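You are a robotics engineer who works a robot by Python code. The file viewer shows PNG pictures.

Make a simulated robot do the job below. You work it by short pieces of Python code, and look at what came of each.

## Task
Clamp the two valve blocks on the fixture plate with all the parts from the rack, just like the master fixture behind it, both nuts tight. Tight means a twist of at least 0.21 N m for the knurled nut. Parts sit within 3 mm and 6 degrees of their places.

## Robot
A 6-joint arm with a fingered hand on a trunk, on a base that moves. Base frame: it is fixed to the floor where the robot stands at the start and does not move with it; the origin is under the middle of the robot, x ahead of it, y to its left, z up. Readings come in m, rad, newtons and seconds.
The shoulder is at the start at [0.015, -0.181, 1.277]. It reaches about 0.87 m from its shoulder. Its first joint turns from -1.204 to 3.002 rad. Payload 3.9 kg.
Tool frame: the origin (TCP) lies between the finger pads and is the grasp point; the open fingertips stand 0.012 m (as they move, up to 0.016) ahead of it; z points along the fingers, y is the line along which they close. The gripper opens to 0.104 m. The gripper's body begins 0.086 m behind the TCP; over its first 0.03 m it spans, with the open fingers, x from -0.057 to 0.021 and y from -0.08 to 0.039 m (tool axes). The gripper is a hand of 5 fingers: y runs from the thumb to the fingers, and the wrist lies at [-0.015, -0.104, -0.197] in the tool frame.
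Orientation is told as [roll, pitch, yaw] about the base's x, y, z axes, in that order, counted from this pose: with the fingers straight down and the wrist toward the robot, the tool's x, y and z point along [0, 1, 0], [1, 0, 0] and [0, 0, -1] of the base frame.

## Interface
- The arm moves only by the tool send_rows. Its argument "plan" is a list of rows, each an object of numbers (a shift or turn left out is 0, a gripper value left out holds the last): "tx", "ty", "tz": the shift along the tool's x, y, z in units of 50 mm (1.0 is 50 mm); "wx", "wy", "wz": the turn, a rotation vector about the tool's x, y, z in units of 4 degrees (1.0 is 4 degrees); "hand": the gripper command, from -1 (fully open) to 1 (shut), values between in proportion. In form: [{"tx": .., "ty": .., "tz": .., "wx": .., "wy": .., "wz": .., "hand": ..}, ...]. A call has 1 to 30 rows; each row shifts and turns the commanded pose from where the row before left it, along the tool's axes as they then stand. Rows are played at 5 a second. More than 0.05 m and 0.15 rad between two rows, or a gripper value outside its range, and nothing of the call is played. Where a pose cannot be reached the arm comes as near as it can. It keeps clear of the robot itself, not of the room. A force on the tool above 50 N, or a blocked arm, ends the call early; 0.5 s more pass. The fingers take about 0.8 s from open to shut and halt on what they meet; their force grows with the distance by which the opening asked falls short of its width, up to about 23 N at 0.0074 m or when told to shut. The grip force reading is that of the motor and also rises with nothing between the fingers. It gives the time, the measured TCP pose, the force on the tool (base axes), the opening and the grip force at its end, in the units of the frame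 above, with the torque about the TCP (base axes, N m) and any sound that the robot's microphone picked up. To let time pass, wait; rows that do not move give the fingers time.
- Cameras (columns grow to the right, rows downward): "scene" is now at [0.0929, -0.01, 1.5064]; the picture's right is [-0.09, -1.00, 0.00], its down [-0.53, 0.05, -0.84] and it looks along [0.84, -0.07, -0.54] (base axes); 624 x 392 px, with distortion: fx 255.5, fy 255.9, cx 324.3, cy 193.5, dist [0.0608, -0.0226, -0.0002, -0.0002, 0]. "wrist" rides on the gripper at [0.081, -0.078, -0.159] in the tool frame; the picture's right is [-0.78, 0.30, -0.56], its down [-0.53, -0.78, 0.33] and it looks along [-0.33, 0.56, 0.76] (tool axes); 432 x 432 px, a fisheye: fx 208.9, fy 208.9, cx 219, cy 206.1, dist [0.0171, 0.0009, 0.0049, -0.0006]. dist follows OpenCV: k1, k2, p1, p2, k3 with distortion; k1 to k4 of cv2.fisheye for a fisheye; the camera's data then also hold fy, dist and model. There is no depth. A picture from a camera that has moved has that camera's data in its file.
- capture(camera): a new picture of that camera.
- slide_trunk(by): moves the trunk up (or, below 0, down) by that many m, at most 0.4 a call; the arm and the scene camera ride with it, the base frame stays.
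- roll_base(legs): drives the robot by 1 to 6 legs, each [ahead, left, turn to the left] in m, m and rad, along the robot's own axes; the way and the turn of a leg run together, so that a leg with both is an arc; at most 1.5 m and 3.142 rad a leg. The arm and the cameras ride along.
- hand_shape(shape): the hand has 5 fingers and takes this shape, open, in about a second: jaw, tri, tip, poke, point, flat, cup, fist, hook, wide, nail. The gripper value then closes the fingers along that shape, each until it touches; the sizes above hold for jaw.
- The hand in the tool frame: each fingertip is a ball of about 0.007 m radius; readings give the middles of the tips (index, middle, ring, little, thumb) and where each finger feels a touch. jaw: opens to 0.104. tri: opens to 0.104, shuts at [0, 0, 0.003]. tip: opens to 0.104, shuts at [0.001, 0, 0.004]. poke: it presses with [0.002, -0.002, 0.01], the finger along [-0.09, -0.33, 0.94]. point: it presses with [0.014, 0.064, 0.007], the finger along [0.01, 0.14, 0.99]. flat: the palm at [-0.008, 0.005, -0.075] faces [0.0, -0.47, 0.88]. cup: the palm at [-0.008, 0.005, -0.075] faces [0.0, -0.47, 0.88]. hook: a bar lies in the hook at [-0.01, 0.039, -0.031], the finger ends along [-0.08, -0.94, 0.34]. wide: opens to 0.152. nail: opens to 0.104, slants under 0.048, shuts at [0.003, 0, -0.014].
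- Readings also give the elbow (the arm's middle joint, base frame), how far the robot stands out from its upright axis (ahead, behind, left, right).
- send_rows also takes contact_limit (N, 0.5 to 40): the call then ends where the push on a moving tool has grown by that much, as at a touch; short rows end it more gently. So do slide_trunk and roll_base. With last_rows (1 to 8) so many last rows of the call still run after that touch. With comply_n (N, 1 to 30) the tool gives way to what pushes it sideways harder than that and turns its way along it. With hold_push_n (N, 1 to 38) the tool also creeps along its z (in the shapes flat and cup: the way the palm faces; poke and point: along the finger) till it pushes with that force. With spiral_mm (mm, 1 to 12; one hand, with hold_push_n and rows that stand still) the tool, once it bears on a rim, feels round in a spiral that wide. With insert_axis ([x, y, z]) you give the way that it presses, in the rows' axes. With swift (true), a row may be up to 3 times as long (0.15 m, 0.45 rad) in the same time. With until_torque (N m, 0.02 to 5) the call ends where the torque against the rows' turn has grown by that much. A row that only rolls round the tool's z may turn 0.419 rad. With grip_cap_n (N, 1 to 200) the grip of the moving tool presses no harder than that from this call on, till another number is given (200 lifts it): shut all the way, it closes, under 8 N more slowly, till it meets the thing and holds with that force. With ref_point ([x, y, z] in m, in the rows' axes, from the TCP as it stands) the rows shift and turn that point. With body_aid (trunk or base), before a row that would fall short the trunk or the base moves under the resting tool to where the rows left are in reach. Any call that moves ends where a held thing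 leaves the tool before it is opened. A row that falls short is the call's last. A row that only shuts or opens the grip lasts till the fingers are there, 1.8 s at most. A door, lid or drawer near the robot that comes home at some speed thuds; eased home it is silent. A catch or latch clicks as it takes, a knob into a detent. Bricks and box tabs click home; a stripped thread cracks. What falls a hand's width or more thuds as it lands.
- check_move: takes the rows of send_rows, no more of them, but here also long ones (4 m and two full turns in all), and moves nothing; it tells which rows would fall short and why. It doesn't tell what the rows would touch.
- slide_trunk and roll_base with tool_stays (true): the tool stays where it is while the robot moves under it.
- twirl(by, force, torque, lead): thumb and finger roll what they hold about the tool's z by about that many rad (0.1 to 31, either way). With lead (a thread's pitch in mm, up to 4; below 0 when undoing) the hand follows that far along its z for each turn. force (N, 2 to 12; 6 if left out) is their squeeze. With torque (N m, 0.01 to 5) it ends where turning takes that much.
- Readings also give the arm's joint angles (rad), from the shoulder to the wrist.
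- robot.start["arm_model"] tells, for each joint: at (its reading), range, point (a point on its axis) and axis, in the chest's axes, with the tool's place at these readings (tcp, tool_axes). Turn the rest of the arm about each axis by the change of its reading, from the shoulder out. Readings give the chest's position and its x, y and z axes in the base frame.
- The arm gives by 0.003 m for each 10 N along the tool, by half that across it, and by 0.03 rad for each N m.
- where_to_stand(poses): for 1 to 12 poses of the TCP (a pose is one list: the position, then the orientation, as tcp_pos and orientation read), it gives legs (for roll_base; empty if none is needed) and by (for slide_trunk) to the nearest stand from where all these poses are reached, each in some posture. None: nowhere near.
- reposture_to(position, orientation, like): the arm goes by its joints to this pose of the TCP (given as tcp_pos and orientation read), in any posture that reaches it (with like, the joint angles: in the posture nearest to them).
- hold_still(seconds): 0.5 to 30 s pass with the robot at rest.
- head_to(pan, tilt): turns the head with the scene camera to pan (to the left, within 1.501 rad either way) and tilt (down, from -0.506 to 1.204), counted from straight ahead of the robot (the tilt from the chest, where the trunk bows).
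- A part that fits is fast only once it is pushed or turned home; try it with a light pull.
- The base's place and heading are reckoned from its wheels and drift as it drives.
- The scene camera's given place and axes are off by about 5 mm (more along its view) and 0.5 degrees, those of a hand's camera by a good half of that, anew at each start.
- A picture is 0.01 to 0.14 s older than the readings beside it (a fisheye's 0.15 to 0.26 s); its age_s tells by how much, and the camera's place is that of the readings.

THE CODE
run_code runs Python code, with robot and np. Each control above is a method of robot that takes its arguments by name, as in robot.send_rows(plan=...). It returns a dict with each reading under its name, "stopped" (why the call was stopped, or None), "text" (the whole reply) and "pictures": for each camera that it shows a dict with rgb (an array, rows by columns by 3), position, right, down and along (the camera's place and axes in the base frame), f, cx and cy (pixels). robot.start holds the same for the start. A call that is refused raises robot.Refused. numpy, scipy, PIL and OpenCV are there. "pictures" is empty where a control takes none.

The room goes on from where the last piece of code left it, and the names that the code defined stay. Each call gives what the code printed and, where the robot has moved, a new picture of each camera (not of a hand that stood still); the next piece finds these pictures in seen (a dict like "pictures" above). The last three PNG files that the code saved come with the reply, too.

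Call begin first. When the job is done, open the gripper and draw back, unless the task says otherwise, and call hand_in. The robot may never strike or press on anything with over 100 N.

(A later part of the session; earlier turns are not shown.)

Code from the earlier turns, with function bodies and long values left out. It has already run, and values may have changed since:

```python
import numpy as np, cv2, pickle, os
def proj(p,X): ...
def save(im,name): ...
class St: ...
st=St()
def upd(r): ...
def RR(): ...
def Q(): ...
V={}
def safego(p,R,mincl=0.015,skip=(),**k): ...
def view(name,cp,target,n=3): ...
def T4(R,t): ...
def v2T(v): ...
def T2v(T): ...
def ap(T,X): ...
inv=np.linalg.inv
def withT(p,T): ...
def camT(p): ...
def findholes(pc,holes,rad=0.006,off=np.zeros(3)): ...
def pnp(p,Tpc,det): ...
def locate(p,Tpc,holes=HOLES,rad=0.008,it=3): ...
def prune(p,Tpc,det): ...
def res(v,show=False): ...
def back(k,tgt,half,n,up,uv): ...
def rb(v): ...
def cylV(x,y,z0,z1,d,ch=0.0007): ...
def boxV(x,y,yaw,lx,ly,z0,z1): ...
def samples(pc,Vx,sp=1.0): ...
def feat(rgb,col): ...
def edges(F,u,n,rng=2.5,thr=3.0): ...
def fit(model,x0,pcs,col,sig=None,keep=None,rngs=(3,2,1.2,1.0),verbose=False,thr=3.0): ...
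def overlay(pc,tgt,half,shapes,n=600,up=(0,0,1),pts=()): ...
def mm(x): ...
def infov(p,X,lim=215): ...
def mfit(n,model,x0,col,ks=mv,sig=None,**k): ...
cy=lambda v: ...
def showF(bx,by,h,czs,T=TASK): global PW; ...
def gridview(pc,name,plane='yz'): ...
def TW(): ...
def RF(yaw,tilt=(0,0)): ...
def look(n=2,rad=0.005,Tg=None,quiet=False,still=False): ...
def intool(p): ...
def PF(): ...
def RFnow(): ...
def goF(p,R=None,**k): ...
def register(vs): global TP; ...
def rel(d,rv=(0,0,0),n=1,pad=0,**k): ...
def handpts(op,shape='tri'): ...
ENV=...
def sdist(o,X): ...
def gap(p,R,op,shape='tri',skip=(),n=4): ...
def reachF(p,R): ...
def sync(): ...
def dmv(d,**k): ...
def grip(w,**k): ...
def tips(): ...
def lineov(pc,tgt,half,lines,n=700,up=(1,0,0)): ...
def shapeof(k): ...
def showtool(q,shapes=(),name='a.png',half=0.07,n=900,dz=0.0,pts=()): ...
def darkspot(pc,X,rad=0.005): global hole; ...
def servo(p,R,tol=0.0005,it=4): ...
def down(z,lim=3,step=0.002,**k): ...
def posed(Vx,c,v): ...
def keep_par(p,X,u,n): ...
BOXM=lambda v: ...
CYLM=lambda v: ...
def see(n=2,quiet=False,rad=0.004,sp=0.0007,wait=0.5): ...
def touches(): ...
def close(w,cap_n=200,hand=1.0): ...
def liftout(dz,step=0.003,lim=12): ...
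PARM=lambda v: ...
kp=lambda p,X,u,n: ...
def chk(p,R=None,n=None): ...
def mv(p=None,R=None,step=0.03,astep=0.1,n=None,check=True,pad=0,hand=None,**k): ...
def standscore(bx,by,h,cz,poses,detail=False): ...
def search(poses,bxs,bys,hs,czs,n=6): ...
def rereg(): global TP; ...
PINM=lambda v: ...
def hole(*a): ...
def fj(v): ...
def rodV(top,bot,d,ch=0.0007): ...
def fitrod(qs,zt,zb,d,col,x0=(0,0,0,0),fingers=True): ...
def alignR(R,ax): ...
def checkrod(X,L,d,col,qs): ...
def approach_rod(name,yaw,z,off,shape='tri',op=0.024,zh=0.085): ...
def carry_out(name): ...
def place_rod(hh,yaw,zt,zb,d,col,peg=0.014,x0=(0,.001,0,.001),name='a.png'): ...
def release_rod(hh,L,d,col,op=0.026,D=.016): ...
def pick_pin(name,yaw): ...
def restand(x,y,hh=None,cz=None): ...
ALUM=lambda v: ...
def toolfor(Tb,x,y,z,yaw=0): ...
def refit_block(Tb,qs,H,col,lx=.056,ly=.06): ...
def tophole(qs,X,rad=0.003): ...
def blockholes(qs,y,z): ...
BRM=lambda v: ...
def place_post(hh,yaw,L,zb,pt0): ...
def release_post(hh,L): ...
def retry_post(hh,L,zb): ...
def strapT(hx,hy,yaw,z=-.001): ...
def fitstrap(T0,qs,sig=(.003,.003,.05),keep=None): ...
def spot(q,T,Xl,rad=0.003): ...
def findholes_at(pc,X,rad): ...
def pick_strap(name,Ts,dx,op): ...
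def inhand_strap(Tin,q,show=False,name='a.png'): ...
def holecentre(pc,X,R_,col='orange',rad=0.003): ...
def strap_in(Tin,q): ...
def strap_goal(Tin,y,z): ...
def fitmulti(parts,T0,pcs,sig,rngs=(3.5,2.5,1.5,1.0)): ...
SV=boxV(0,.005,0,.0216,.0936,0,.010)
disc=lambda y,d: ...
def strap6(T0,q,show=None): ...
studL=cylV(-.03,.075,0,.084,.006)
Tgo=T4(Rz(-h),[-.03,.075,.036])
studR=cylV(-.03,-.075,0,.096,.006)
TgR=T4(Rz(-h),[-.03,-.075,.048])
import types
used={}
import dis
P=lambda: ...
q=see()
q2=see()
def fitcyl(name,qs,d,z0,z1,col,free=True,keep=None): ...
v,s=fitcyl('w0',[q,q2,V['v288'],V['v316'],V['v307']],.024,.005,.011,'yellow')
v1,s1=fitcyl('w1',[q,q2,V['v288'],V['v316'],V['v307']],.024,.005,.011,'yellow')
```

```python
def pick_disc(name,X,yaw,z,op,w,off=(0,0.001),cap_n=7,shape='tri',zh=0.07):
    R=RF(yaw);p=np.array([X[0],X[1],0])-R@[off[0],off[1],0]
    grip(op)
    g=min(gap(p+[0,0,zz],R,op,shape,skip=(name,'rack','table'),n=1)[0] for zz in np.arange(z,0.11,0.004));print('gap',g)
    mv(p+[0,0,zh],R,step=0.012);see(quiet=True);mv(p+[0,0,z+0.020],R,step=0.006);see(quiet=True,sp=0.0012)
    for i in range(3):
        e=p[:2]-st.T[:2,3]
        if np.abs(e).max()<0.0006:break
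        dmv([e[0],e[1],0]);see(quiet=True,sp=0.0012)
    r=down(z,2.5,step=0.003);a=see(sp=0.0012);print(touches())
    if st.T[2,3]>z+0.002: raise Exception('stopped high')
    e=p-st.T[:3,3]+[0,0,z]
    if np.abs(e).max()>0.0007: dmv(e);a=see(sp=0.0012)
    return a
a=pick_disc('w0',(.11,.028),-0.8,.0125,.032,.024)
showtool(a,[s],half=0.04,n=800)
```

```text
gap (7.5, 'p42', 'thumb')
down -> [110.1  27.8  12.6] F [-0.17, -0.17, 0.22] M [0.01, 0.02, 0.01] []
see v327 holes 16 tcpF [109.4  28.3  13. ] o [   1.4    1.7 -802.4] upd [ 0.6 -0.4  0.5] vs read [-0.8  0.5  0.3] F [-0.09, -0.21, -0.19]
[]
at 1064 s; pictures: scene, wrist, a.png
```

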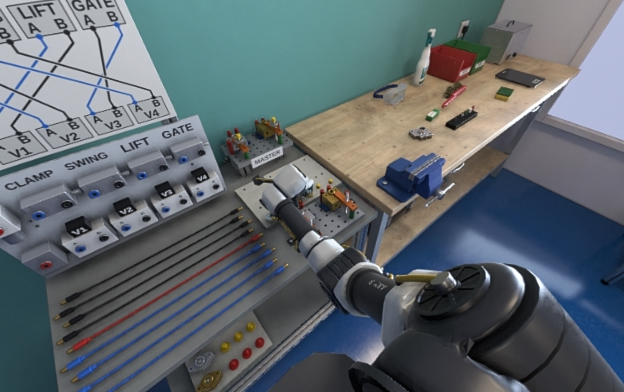

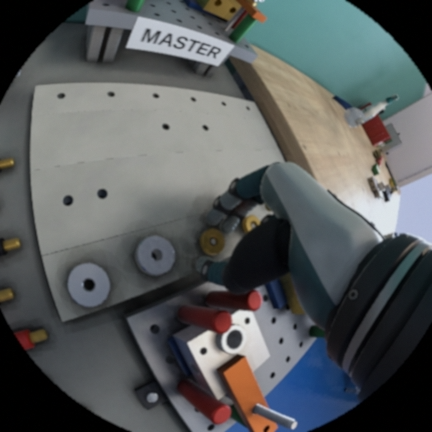

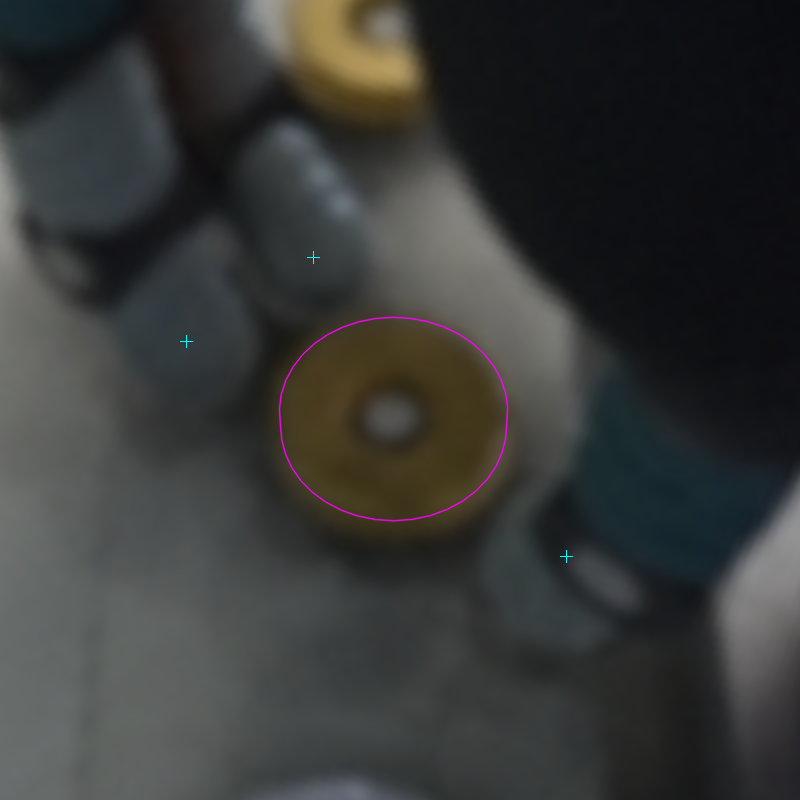

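```python
r=down(.0117,2,step=0.001);a=see(sp=0.0012);print(touches())
close(0.024,cap_n=7);pk=see(sp=0.0012)
liftout(0.010);dmv([0,0,0.025]);a2=see();print(touches());ENV.pop('w0')
def fitheld(q,c0,z0,z1,d,col='yellow'):
    def kp(p,X,u,n):
        ok=np.ones(len(u),bool)
        for c_,r_ in [(p['tips'][4]+[0,0,0.001],10),(p['tips'][0],7),(p['tips'][1],7)]: ok&=np.linalg.norm(u-proj(p,c_),axis=1)>r_
        return ok
    m=lambda v:cylV(v[0],v[1],z0,z1,v[2],0.0004)
    v,inf=fit(m,[c0[0],c0[1],d],[intool(q)],col,sig=[.003,.003,.001],keep=kp);print('held',mm(v),inf['n'],inf['rms']);return v,m(v)
c0=ap(inv(pk['TF']),[.11,.028,.005]);print('underside in tool at pick',mm(c0))
v0,s0=fitheld(pk,c0,c0[2]-.006,c0[2],.024)
v,s=fitheld(a2,c0,c0[2]-.006,c0[2],.024)
save(np.hstack([np.array(overlay(intool(pk),[0,0,.004],0.035,[s0],n=800,up=(0,0,-1))),np.array(overlay(intool(a2),[0,0,.004],0.035,[s],n=800,up=(0,0,-1)))]),'a.png')
```

```text
down -> [109.8  26.5  11.7] F [0.45, 0.0, 0.05] M [0.01, 0.02, -0.01] []
see v328 holes 16 tcpF [109.6  28.   12. ] o [   1.     1.6 -802.2] upd [ 0.3 -0.3  0.3] vs read [-0.1  1.5  0.3] F [0.21, 0.34, -0.32]
[]
closed op 0.0193 g 6.9 F [-0.23, -0.07, -0.19] M [0.04, 0.03, -0.02] ['touch: [[0.0056, 0.0117, 0.0037], [-0.0066, 0.0102, 0.0035], -, -, [0.0014, -0.0115, 0.0031]]'] [[8.8, 16.0, 3.1], [-8.9, 14.1, 3.2], [0.3, -16.0, 2.4]]
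see v329 holes 16 tcpF [109.6  28.   11.9] o [   1.     1.5 -802.2] upd [ 0. -0. -0.] vs read [-0.1  1.5  0.3] F [-0.04, 0.14, 0.4]
  z 14.9 [-0.12  0.5  -0.42] 0.0193;  z 17.9 [ 0.    0.1  -0.21] 0.0193;  z 20.9 [0.07 0.22 0.1 ] 0.0193;
see v330 holes 20 tcpF [108.9  28.6  46.4] o [  -5.5    1.  -803. ] upd [-0.7  0.5  0.5] vs read [-0.8  0.9 -0.3] F [-0.09, -0.24, 0.03]
['touch: [[0.0065, 0.0121, 0.0042], [-0.0063, 0.011, 0.0038], -, -, [0.0012, -0.0106, 0.0027]]']
underside in tool at pick [0.2 0.3 6.9]
held [ 0.1  1.6 23. ] 42 0.22
held [ 0.2  1.6 22.8] 43 0.17
at 1071 s; pictures: scene, wrist, a.png
```

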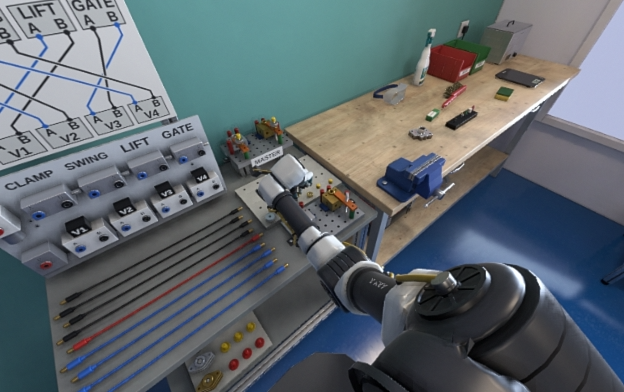

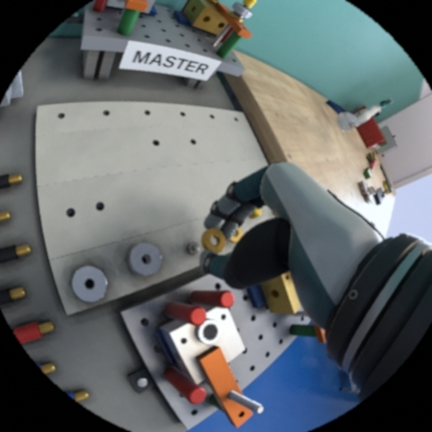

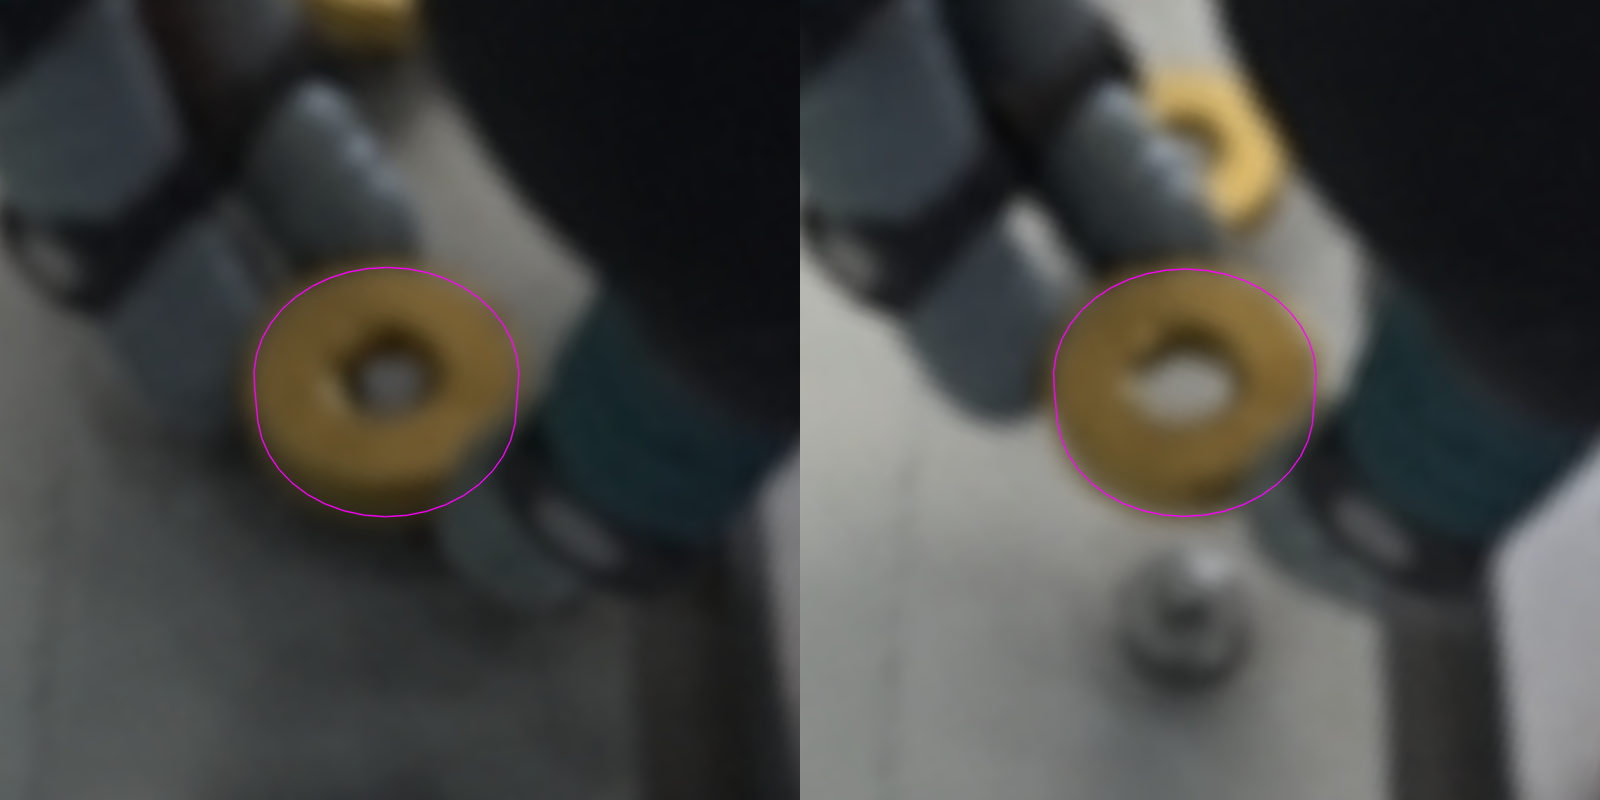

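```python
def over_stud(y,top,c,yaw=-0.8,gapz=0.003,zt=0.135):
    R=RF(yaw);p=np.array([-.03,y,top+gapz])-R@c
    p0=st.T[:3,3].copy();p0[2]=zt;mv(p0,None,step=0.02)
    mv([p[0],p[1],zt],R);see(quiet=True);mv(p+[0,0,.010],R,step=0.008);see(quiet=True)
    return servo(p,R),p,R
cw=np.array([.0003,.0010,.007])
q,p,R=over_stud(.075,.084,cw);print(touches())
v,s=fitheld(q,cw,cw[2]-.006,cw[2],.024)
im2=overlay(q,[-.03,.075,.084],0.04,[studL,ap(q['TF'],s)],n=800)
im3=overlay(q,[-.03,.075,.084],0.04,[],n=800)
save(np.hstack([np.array(im2),np.array(im3)]),'a.png')
```

```text
servo 1 pnp 10 err [ 0.1 -0.4 -0.5] rot [-0.7 -1.5 -1.9]
['touch: [[0.0064, 0.0116, 0.0044], [-0.0062, 0.01, 0.0034], -, -, [0.0013, -0.0111, 0.0035]]']
held [-0.2  1.9 22.3] 41 0.18
at 1078 s; pictures: scene, wrist, a.png
```

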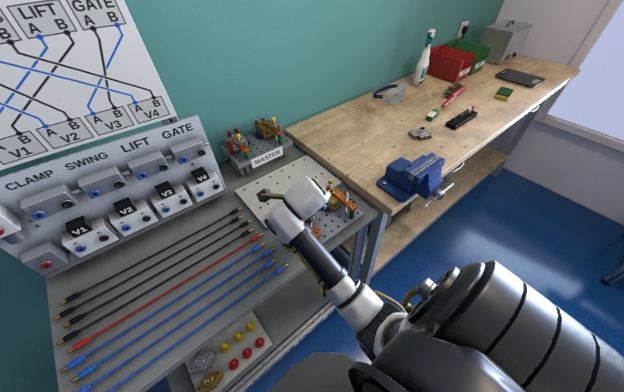

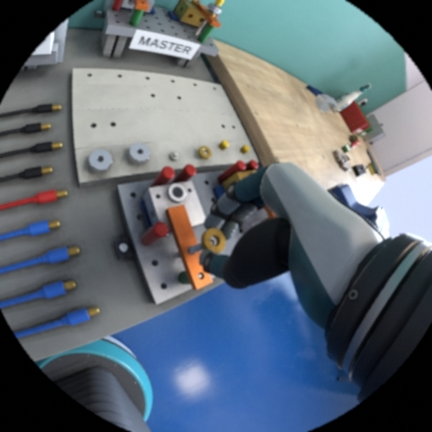

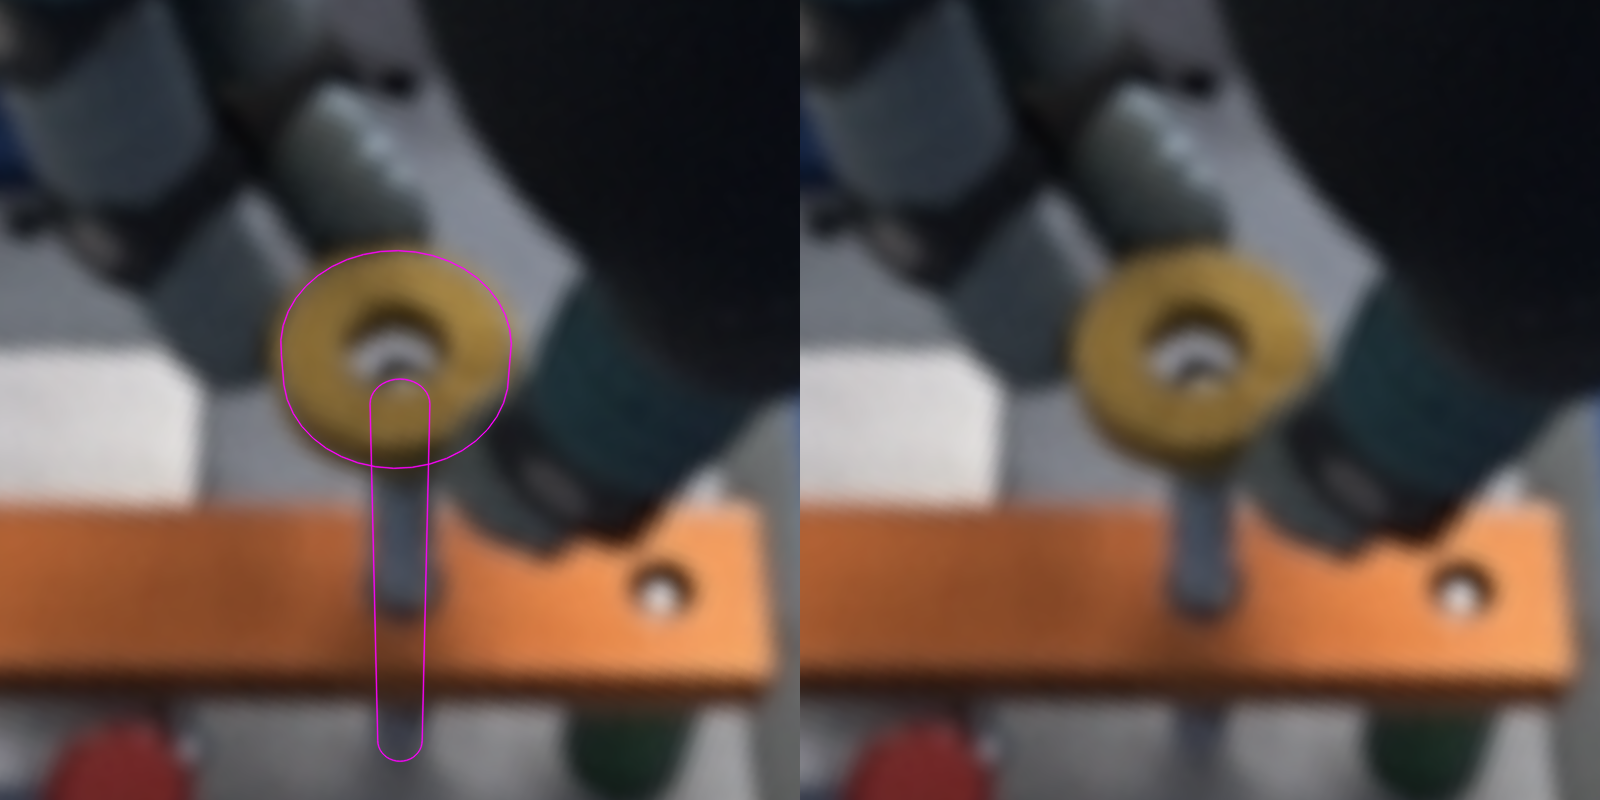

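```python
r=down(.083,1.5,step=0.002);q=see();print(r['stopped'])
if not r['stopped']:
    r=mv([p[0],p[1],.068],R,step=0.003,contact_limit=2);q=see()
if not r['stopped']:
    r=mv([p[0],p[1],.0595],R,step=0.002,contact_limit=2);q=see()
print(touches())
im3=overlay(q,[-.03,.075,.055],0.045,[],n=800);save(im3,'a.png')
```

```text
down -> [-30.9  73.7  82.1] F [-0.24, -0.02, 0.06] M [0.0, 0.0, -0.01] []
see v334 holes 11 tcpF [-31.4  74.7  82.7] o [   0.3   -2.5 -802.4] upd [-0.6 -0.4 -0.3] vs read [-0.5  0.9  0.5] F [-0.06, 0.57, -0.32]
None
see v335 holes 10 tcpF [-31.1  76.2  67.6] o [  -1.3    4.7 -793.8] upd [-0.2  0.7 -0.4] vs read [-0.4 -0.1  0.7] F [-0.83, -0.57, 0.02]
see v336 holes 9 tcpF [-31.1  75.5  59. ] o [   0.2   -1.3 -801.8] upd [-0.2 -0.  -0.5] vs read [-0.7 -0.6 -0.7] F [0.0, 0.3, -0.65]
['touch: [[0.0055, 0.0115, 0.0031], [-0.0058, 0.0116, 0.0033], -, -, [0.0015, -0.0104, 0.0025]]']
at 1085 s; pictures: scene, wrist, a.png
```

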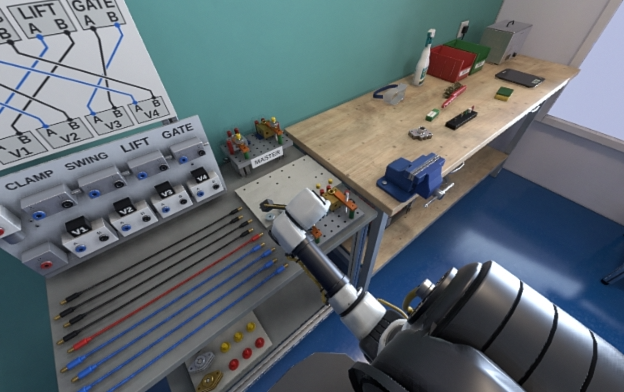

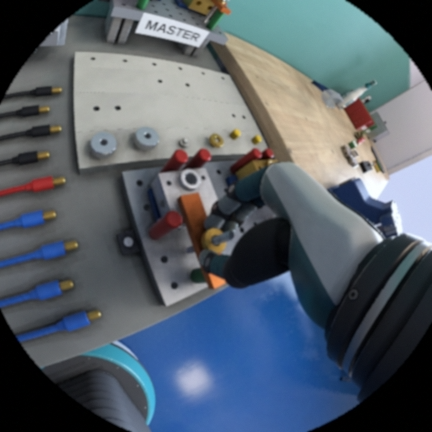

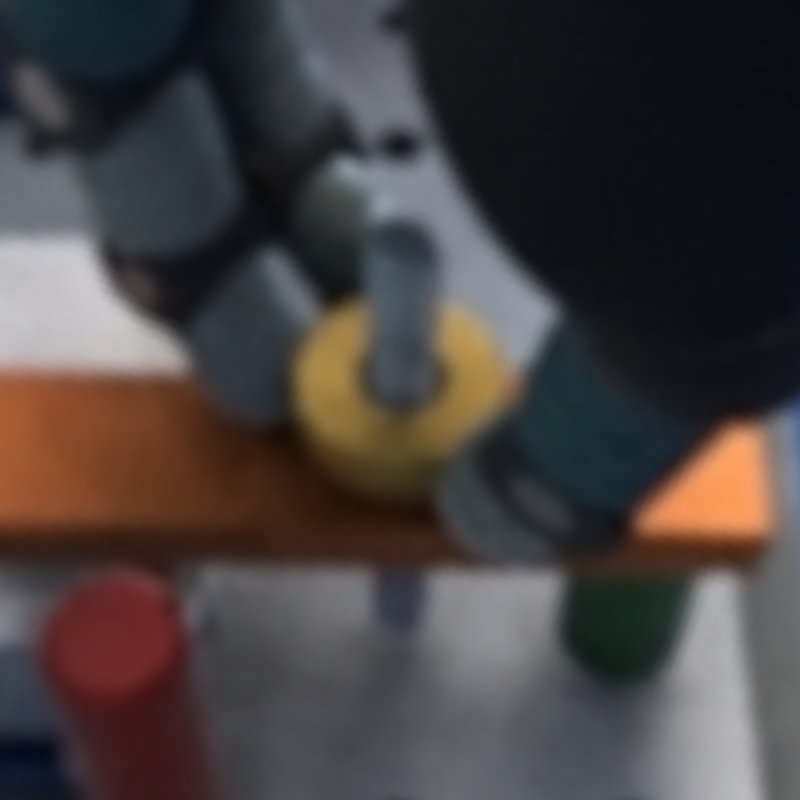

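```python
r=down(.053,1.5,step=0.001);print(touches())
if r['stopped']: dmv([0,0,0.0008])
grip(0.032);upd(robot.hold_still(seconds=0.5));print(touches())
dmv([0,0,0.02]);q=see();mv([-.031,.076,.12],R,step=0.012);q2=see()
ENV['wL']=('c',-.03,.075,.024,.046,.052)
v,s=fitcyl('wL',[q,q2],.023,.046,.052,'yellow',free=False)
save(np.hstack([np.array(overlay(q,[-.03,.075,.05],0.06,[s,ap(Tgo,SV)],n=800)),np.array(overlay(q2,[-.03,.075,.05],0.06,[],n=800))]),'a.png')
```

```text
STOPPED: stopped in row 3: the force on the tool changed by as much as was aske at [-30.1  76.3  59.4]
down -> [-30.   76.3  59.4] F [-1.12, 0.26, -0.48] M [0.01, 0.06, -0.03] []
['touch: [[0.0054, 0.012, 0.0041], [-0.0052, 0.0107, 0.0031], -, -, [0.0006, -0.0101, 0.002]]']
[]
see v337 holes 8 tcpF [-30.3  75.2  79.5] o [  -4.2   -0.5 -804. ] upd [-0.2 -1.1 -0.7] vs read [-0.3  1.3  0.7] F [0.24, 0.17, 0.0]
see v338 holes 13 tcpF [-31.7  76.  119.5] o [  -0.8   -0.  -802.8] upd [-0.7  0.  -0.5] vs read [-1.7 -0.2  0.5] F [-0.42, 0.11, 0.29]
wL [-30.9  74.4  46.   52.   23. ] 48 0.48
at 1092 s; pictures: scene, wrist, a.png
```

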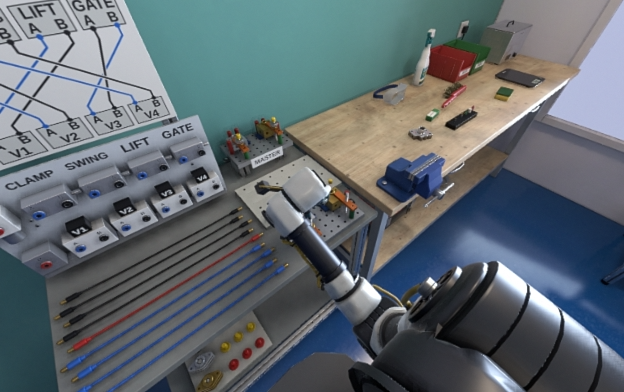

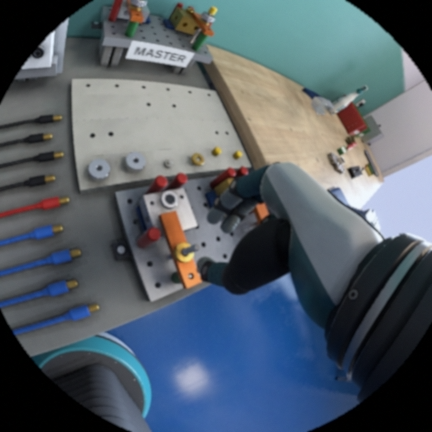

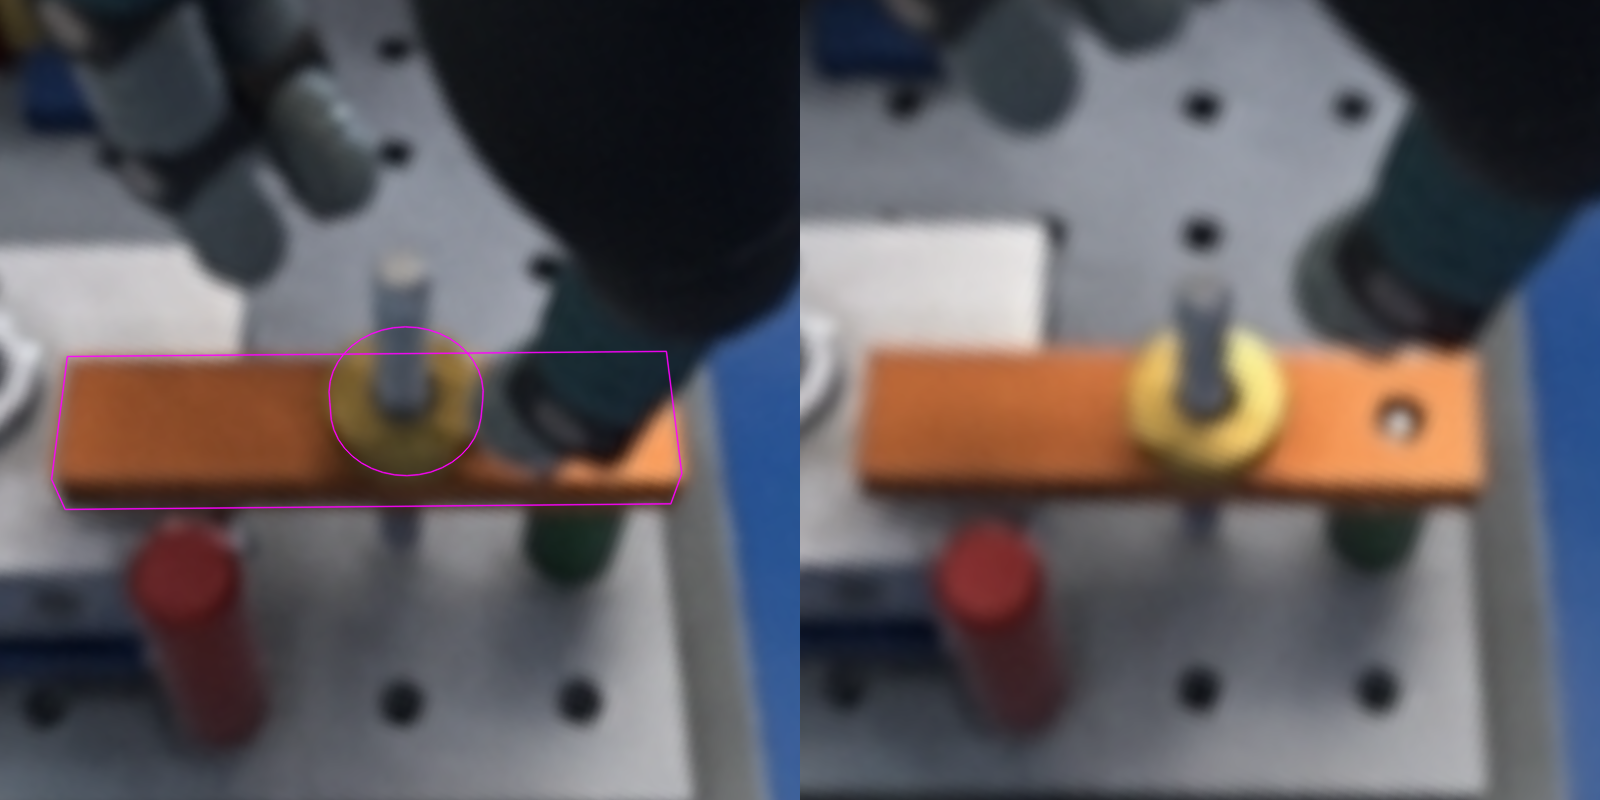

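```python
mv([0,.05,.13],-0.8);mv([.11,-.028,.12],-0.75);see()
a=pick_disc('w1',(.11,-.028),-0.7,.0118,.032,.024)
close(0.024,cap_n=7);pk=see(sp=0.0012)
liftout(0.010);dmv([0,0,0.025]);a2=see();print(touches());ENV.pop('w1')
c0=ap(inv(pk['TF']),[.11,-.028,.005]);print('underside in tool at pick',mm(c0))
v0,s0=fitheld(pk,c0,c0[2]-.006,c0[2],.024)
v,s=fitheld(a2,c0,c0[2]-.006,c0[2],.024)
save(np.hstack([np.array(overlay(intool(pk),[0,0,.004],0.035,[s0],n=800,up=(0,0,-1))),np.array(overlay(intool(a2),[0,0,.004],0.035,[s],n=800,up=(0,0,-1)))]),'a.png')
```

```text
see v339 holes 38 tcpF [111.5 -27.8 119.2] o [   2.7   -1.1 -751.6] upd [ 1.5  0.2 -0.8] vs read [-1.2  0.  -0.6] F [0.14, 0.0, 0.45]
gap (9.1, 'plate', 'thumb')
down -> [110.5 -29.3  12.5] F [0.12, 0.13, 0.04] M [0.02, 0.01, 0.03] []
see v342 holes 21 tcpF [110.4 -28.   12.3] o [   2.5   -4.3 -691.9] upd [ 0.8 -0.6  0.5] vs read [-0.   1.4 -0.1] F [-0.12, 0.0, 0.21]
[]
see v343 holes 19 tcpF [109.1 -27.   12.1] o [   2.5   -4.3 -692.1] upd [-0.2  0.3  0.3] vs read [-0.5  1.5 -0.2] F [-0.11, 0.05, -0.1]
closed op 0.0197 g 7.3 F [-0.05, 0.04, 0.17] M [-0.02, 0.0, 0.02] ['touch: [[0.0051, 0.0127, 0.0033], [-0.005, 0.012, 0.0022], -, -, [0.0001, -0.0094, 0.0031]]'] [[7.9, 16.4, 3.2], [-8.4, 17.0, 5.2], [0.1, -14.9, 3.0]]
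see v344 holes 20 tcpF [109.2 -26.9  12.1] o [   2.4   -4.7 -691.8] upd [0.1 0.1 0.1] vs read [-0.4  1.6 -0.3] F [-0.19, 0.23, 0.05]
  z 15.1 [-0.22  0.13 -0.43] 0.0196;  z 18.1 [ 0.29 -0.13 -0.37] 0.0196;  z 21.1 [-0.16  0.02 -0.09] 0.0196;
see v345 holes 25 tcpF [108.9 -27.4  46. ] o [   2.7   -4.1 -692.1] upd [-0.3 -0.5 -0.1] vs read [-1.8  0.1  0.8] F [-0.53, -0.17, 0.1]
['touch: [[0.0052, 0.0119, 0.0046], [-0.0073, 0.0119, 0.0021], -, -, [-0.0007, -0.0095, 0.0033]]']
underside in tool at pick [-0.4  1.3  7.1]
held [-0.   2.8 23.1] 41 0.24
held [-0.8  2.9 22.6] 42 0.17
at 1111 s; pictures: scene, wrist, a.png
```

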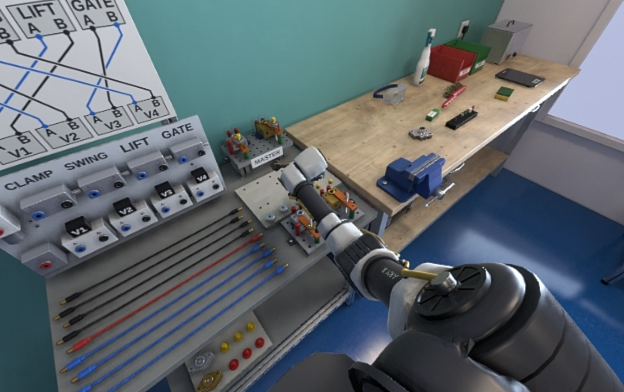

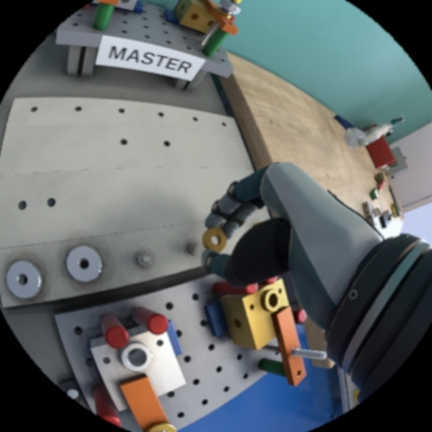

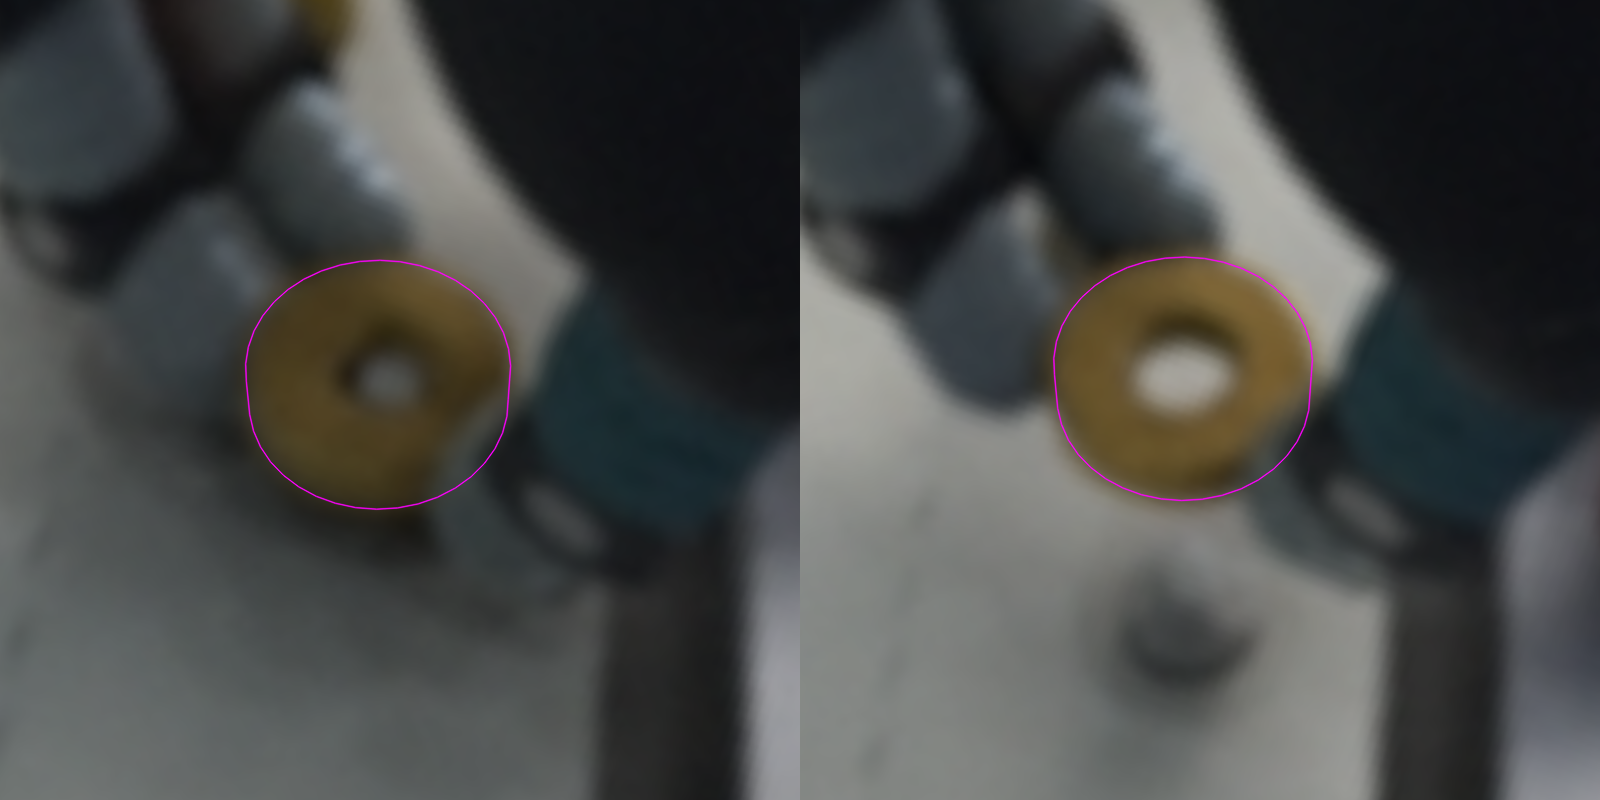

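```python
cw=np.array([-.0004,.0021,.007])
q,p,R=over_stud(-.075,.096,cw,zt=0.14);print(touches())
v,s=fitheld(q,cw,cw[2]-.006,cw[2],.024)
im2=overlay(q,[-.03,-.075,.096],0.04,[studR,ap(q['TF'],s)],n=800)
r=down(.095,1.5,step=0.002);q=see();print(r['stopped'])
if not r['stopped']:
    r=mv([p[0],p[1],.080],R,step=0.003,contact_limit=2);q=see()
if not r['stopped']:
    r=mv([p[0],p[1],.071],R,step=0.002,contact_limit=2);q=see()
print(touches())
im3=overlay(q,[-.03,-.075,.067],0.045,[],n=800)
save(np.hstack([np.array(im2),np.array(im3)]),'a.png')
```

```text
servo 2 pnp 24 err [-0.4  0.3  0.5] rot [-0.5 -1.3 -0.6]
['touch: [[0.0062, 0.0121, 0.0035], [-0.0062, 0.0114, 0.0042], -, -, [0.0001, -0.0088, 0.0023]]']
held [-1.2  3.1 22.5] 38 0.37
STOPPED: stopped in row 6: the force on the tool changed by as much as was aske at [-29.8 -73.  101. ]
down -> [-29.9 -72.9 100.9] F [-0.8, -0.96, 0.72] M [0.03, 0.0, -0.01] []
see v350 holes 24 tcpF [-31.1 -72.8 100.3] o [  -0.9   -2.8 -801. ] upd [-1.4  0.1 -0.6] vs read [-1.2 -0.  -0.4] F [-0.01, -0.85, 0.72]
stopped in row 6: the force on the tool changed by as much as was asked; the commanded pose now lies on the row's line, as far along as the tool got
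['touch: [[0.006, 0.0118, 0.0038], [-0.0053, 0.0101, 0.0045], -, -, [0.0, -0.0106, 0.003]]']
at 1122 s; pictures: scene, wrist, a.png
```

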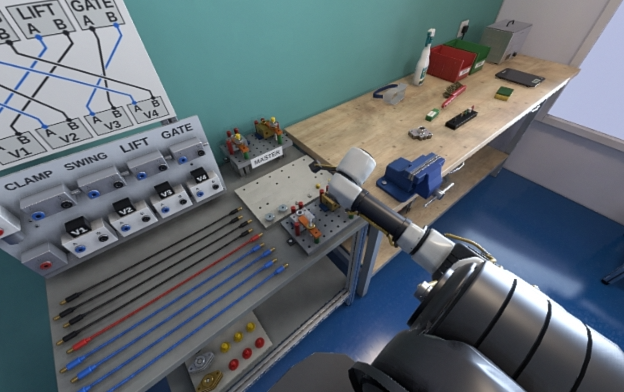

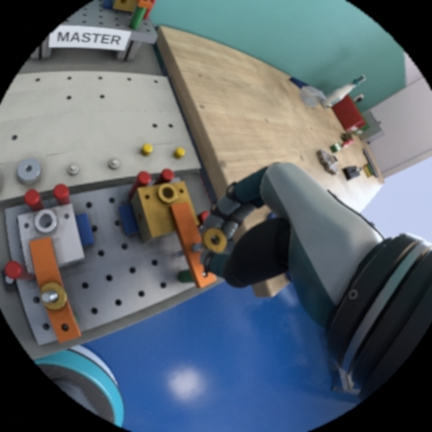

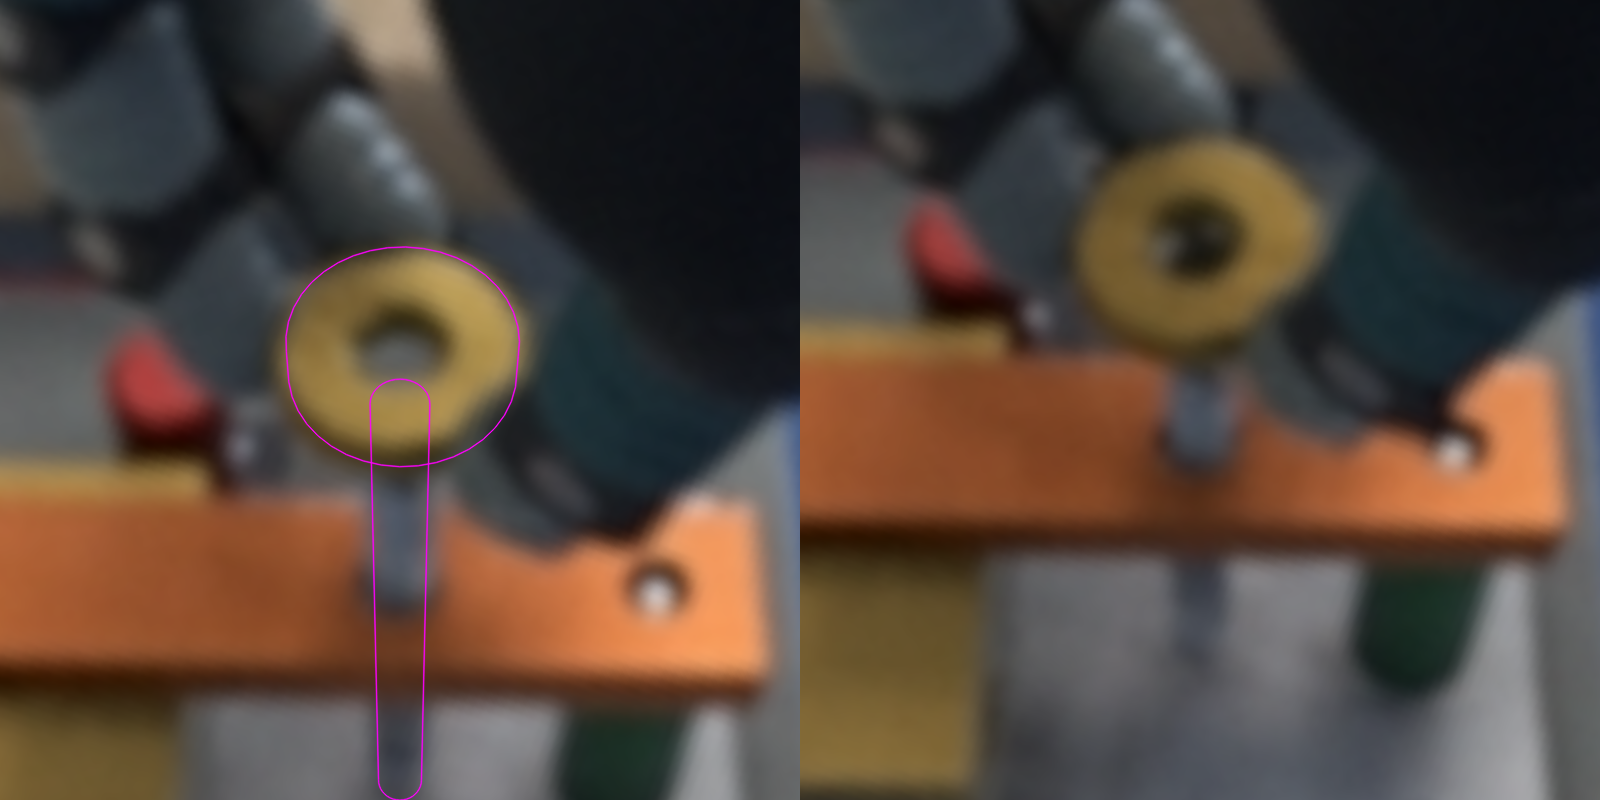

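```python
dmv([-0.0002,-0.0012,0]);q=see();p[:2]=st.T[:2,3];print(mm(p))
r=down(.093,1.8,step=0.002);q=see();print(r['stopped'])
if not r['stopped']:
    r=mv([p[0],p[1],.080],R,step=0.003,contact_limit=2);q=see()
if not r['stopped']:
    r=mv([p[0],p[1],.071],R,step=0.002,contact_limit=2);q=see()
print(touches())
im3=overlay(q,[-.03,-.075,.067],0.045,[],n=800);save(im3,'a.png')
```

```text
see v351 holes 24 tcpF [-31.9 -73.1 100.3] o [   0.2   -2.3 -800.5] upd [-0.5  0.9 -0. ] vs read [-2.1  1.5 -0. ] F [0.37, 0.14, -0.44]
[-31.9 -73.1 106. ]
down -> [-29.3 -74.5  94.4] F [-0.38, -0.04, 0.19] M [0.01, -0.02, 0.01] []
see v352 holes 23 tcpF [-31.2 -74.1  93.5] o [   0.3   -2.3 -801. ] upd [ 0.7 -1.   0.5] vs read [-1.9  0.4 -1. ] F [-0.42, 0.04, 0.05]
None
see v353 holes 22 tcpF [-31.4 -73.3  79. ] o [   0.1   -1.5 -800.9] upd [ 0.4 -0.1 -1. ] vs read [-2.4  0.2 -1.2] F [0.35, -0.18, -0.49]
see v354 holes 22 tcpF [-31.8 -73.   71.5] o [  -0.4    5.2 -800.5] upd [0.  0.2 0.5] vs read [-1.3  1.8  0. ] F [0.25, -0.92, 0.0]
['touch: [[0.006, 0.0123, 0.0042], [-0.0045, 0.0107, 0.0049], -, -, [-0.0006, -0.0092, 0.0032]]']
at 1129 s; pictures: scene, wrist, a.png
```

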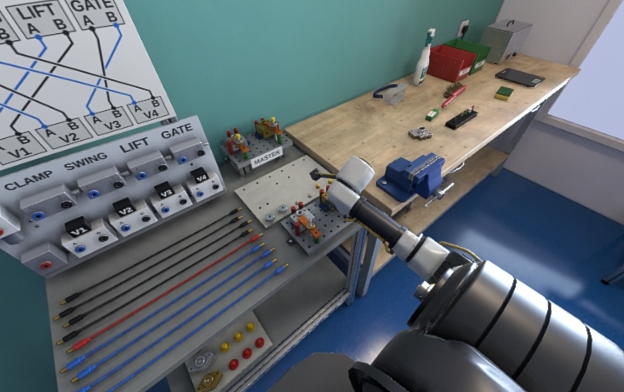

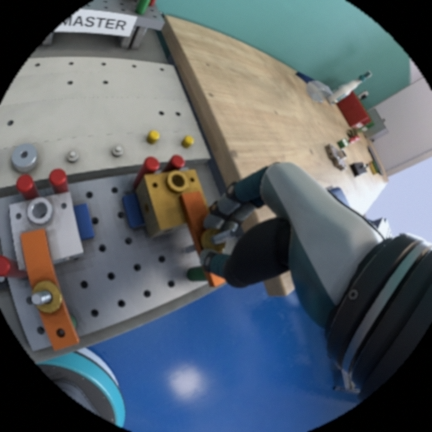

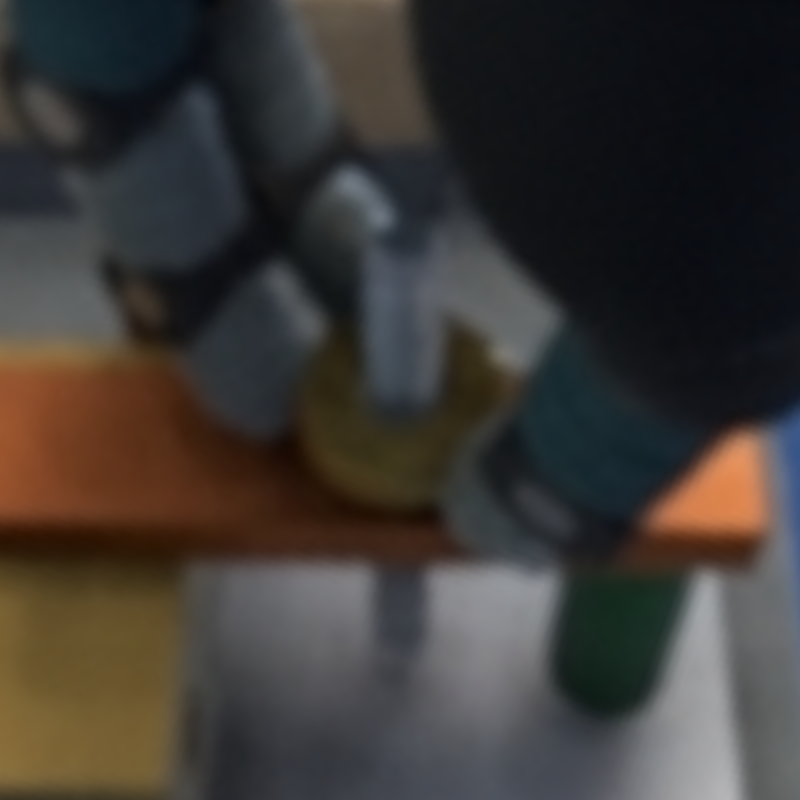

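```python
r=down(.0695,1.5,step=0.001)
grip(0.032);upd(robot.hold_still(seconds=0.5));print(touches())
dmv([0,0,0.02]);q=see();mv([-.031,-.074,.135],R,step=0.012);q2=see()
ENV['wR']=('c',-.03,-.075,.024,.058,.064)
v,s=fitcyl('wR',[q,q2],.023,.058,.064,'yellow',free=False)
ia=np.array(overlay(q2,[-.03,-.075,.06],0.06,[s,ap(TgR,SV)],n=800))
mv([.05,0,.14],-0.8);mv([.1157,.084,.10],-0.75);q3=see();V['v330']=q3
mv([.1157,.084,.06],-0.75,step=0.012);q4=see();V['v331']=q4
save(np.hstack([ia,np.array(overlay(q4,[.112,.112,.01],0.06,[],n=800))]),'a.png')
ims=[np.array(overlay(V[k],[.112,.112,.01],0.06,[],n=600)) for k in ('v316','v307','v321','v288','v313','v310')]
save(np.vstack([np.hstack(ims[:3]),np.hstack(ims[3:])]),'b.png')
```

```text
STOPPED: stopped in row 2: the force on the tool changed by as much as was aske at [-30.9 -74.8  71.3]
down -> [-30.8 -74.8  71.3] F [0.02, -0.76, -0.34] M [0.04, -0.01, -0.01] []
[]
see v355 holes 23 tcpF [-32.7 -72.5  90.9] o [  -0.5    6.6 -800.6] upd [-1.8  2.3 -0.4] vs read [-0.6  0.3 -0.2] F [0.07, 0.07, -0.18]
see v356 holes 25 tcpF [-32.  -75.4 134.3] o [  -4.2   -0.6 -799.8] upd [-1.  -1.4 -0.7] vs read [-1.1 -0.2  0.2] F [0.12, -0.21, 0.37]
wR [-31.7 -77.3  58.   64.   23. ] 42 0.5
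see v357 holes 22 tcpF [118.   83.6  98.8] o [  -0.9   -5.  -747.8] upd [ 2.3 -0.4 -1.2] vs read [-1.   0.   0.9] F [0.08, 0.2, -0.09]
see v358 holes 17 tcpF [114.1  85.5  61.6] o [  -1.1    2.3 -747.5] upd [-1.6  1.5  1.6] vs read [-0.8  2.1  0.6] F [-0.16, -0.12, -0.14]
at 1141 s; pictures: scene, wrist, a.png, b.png
```

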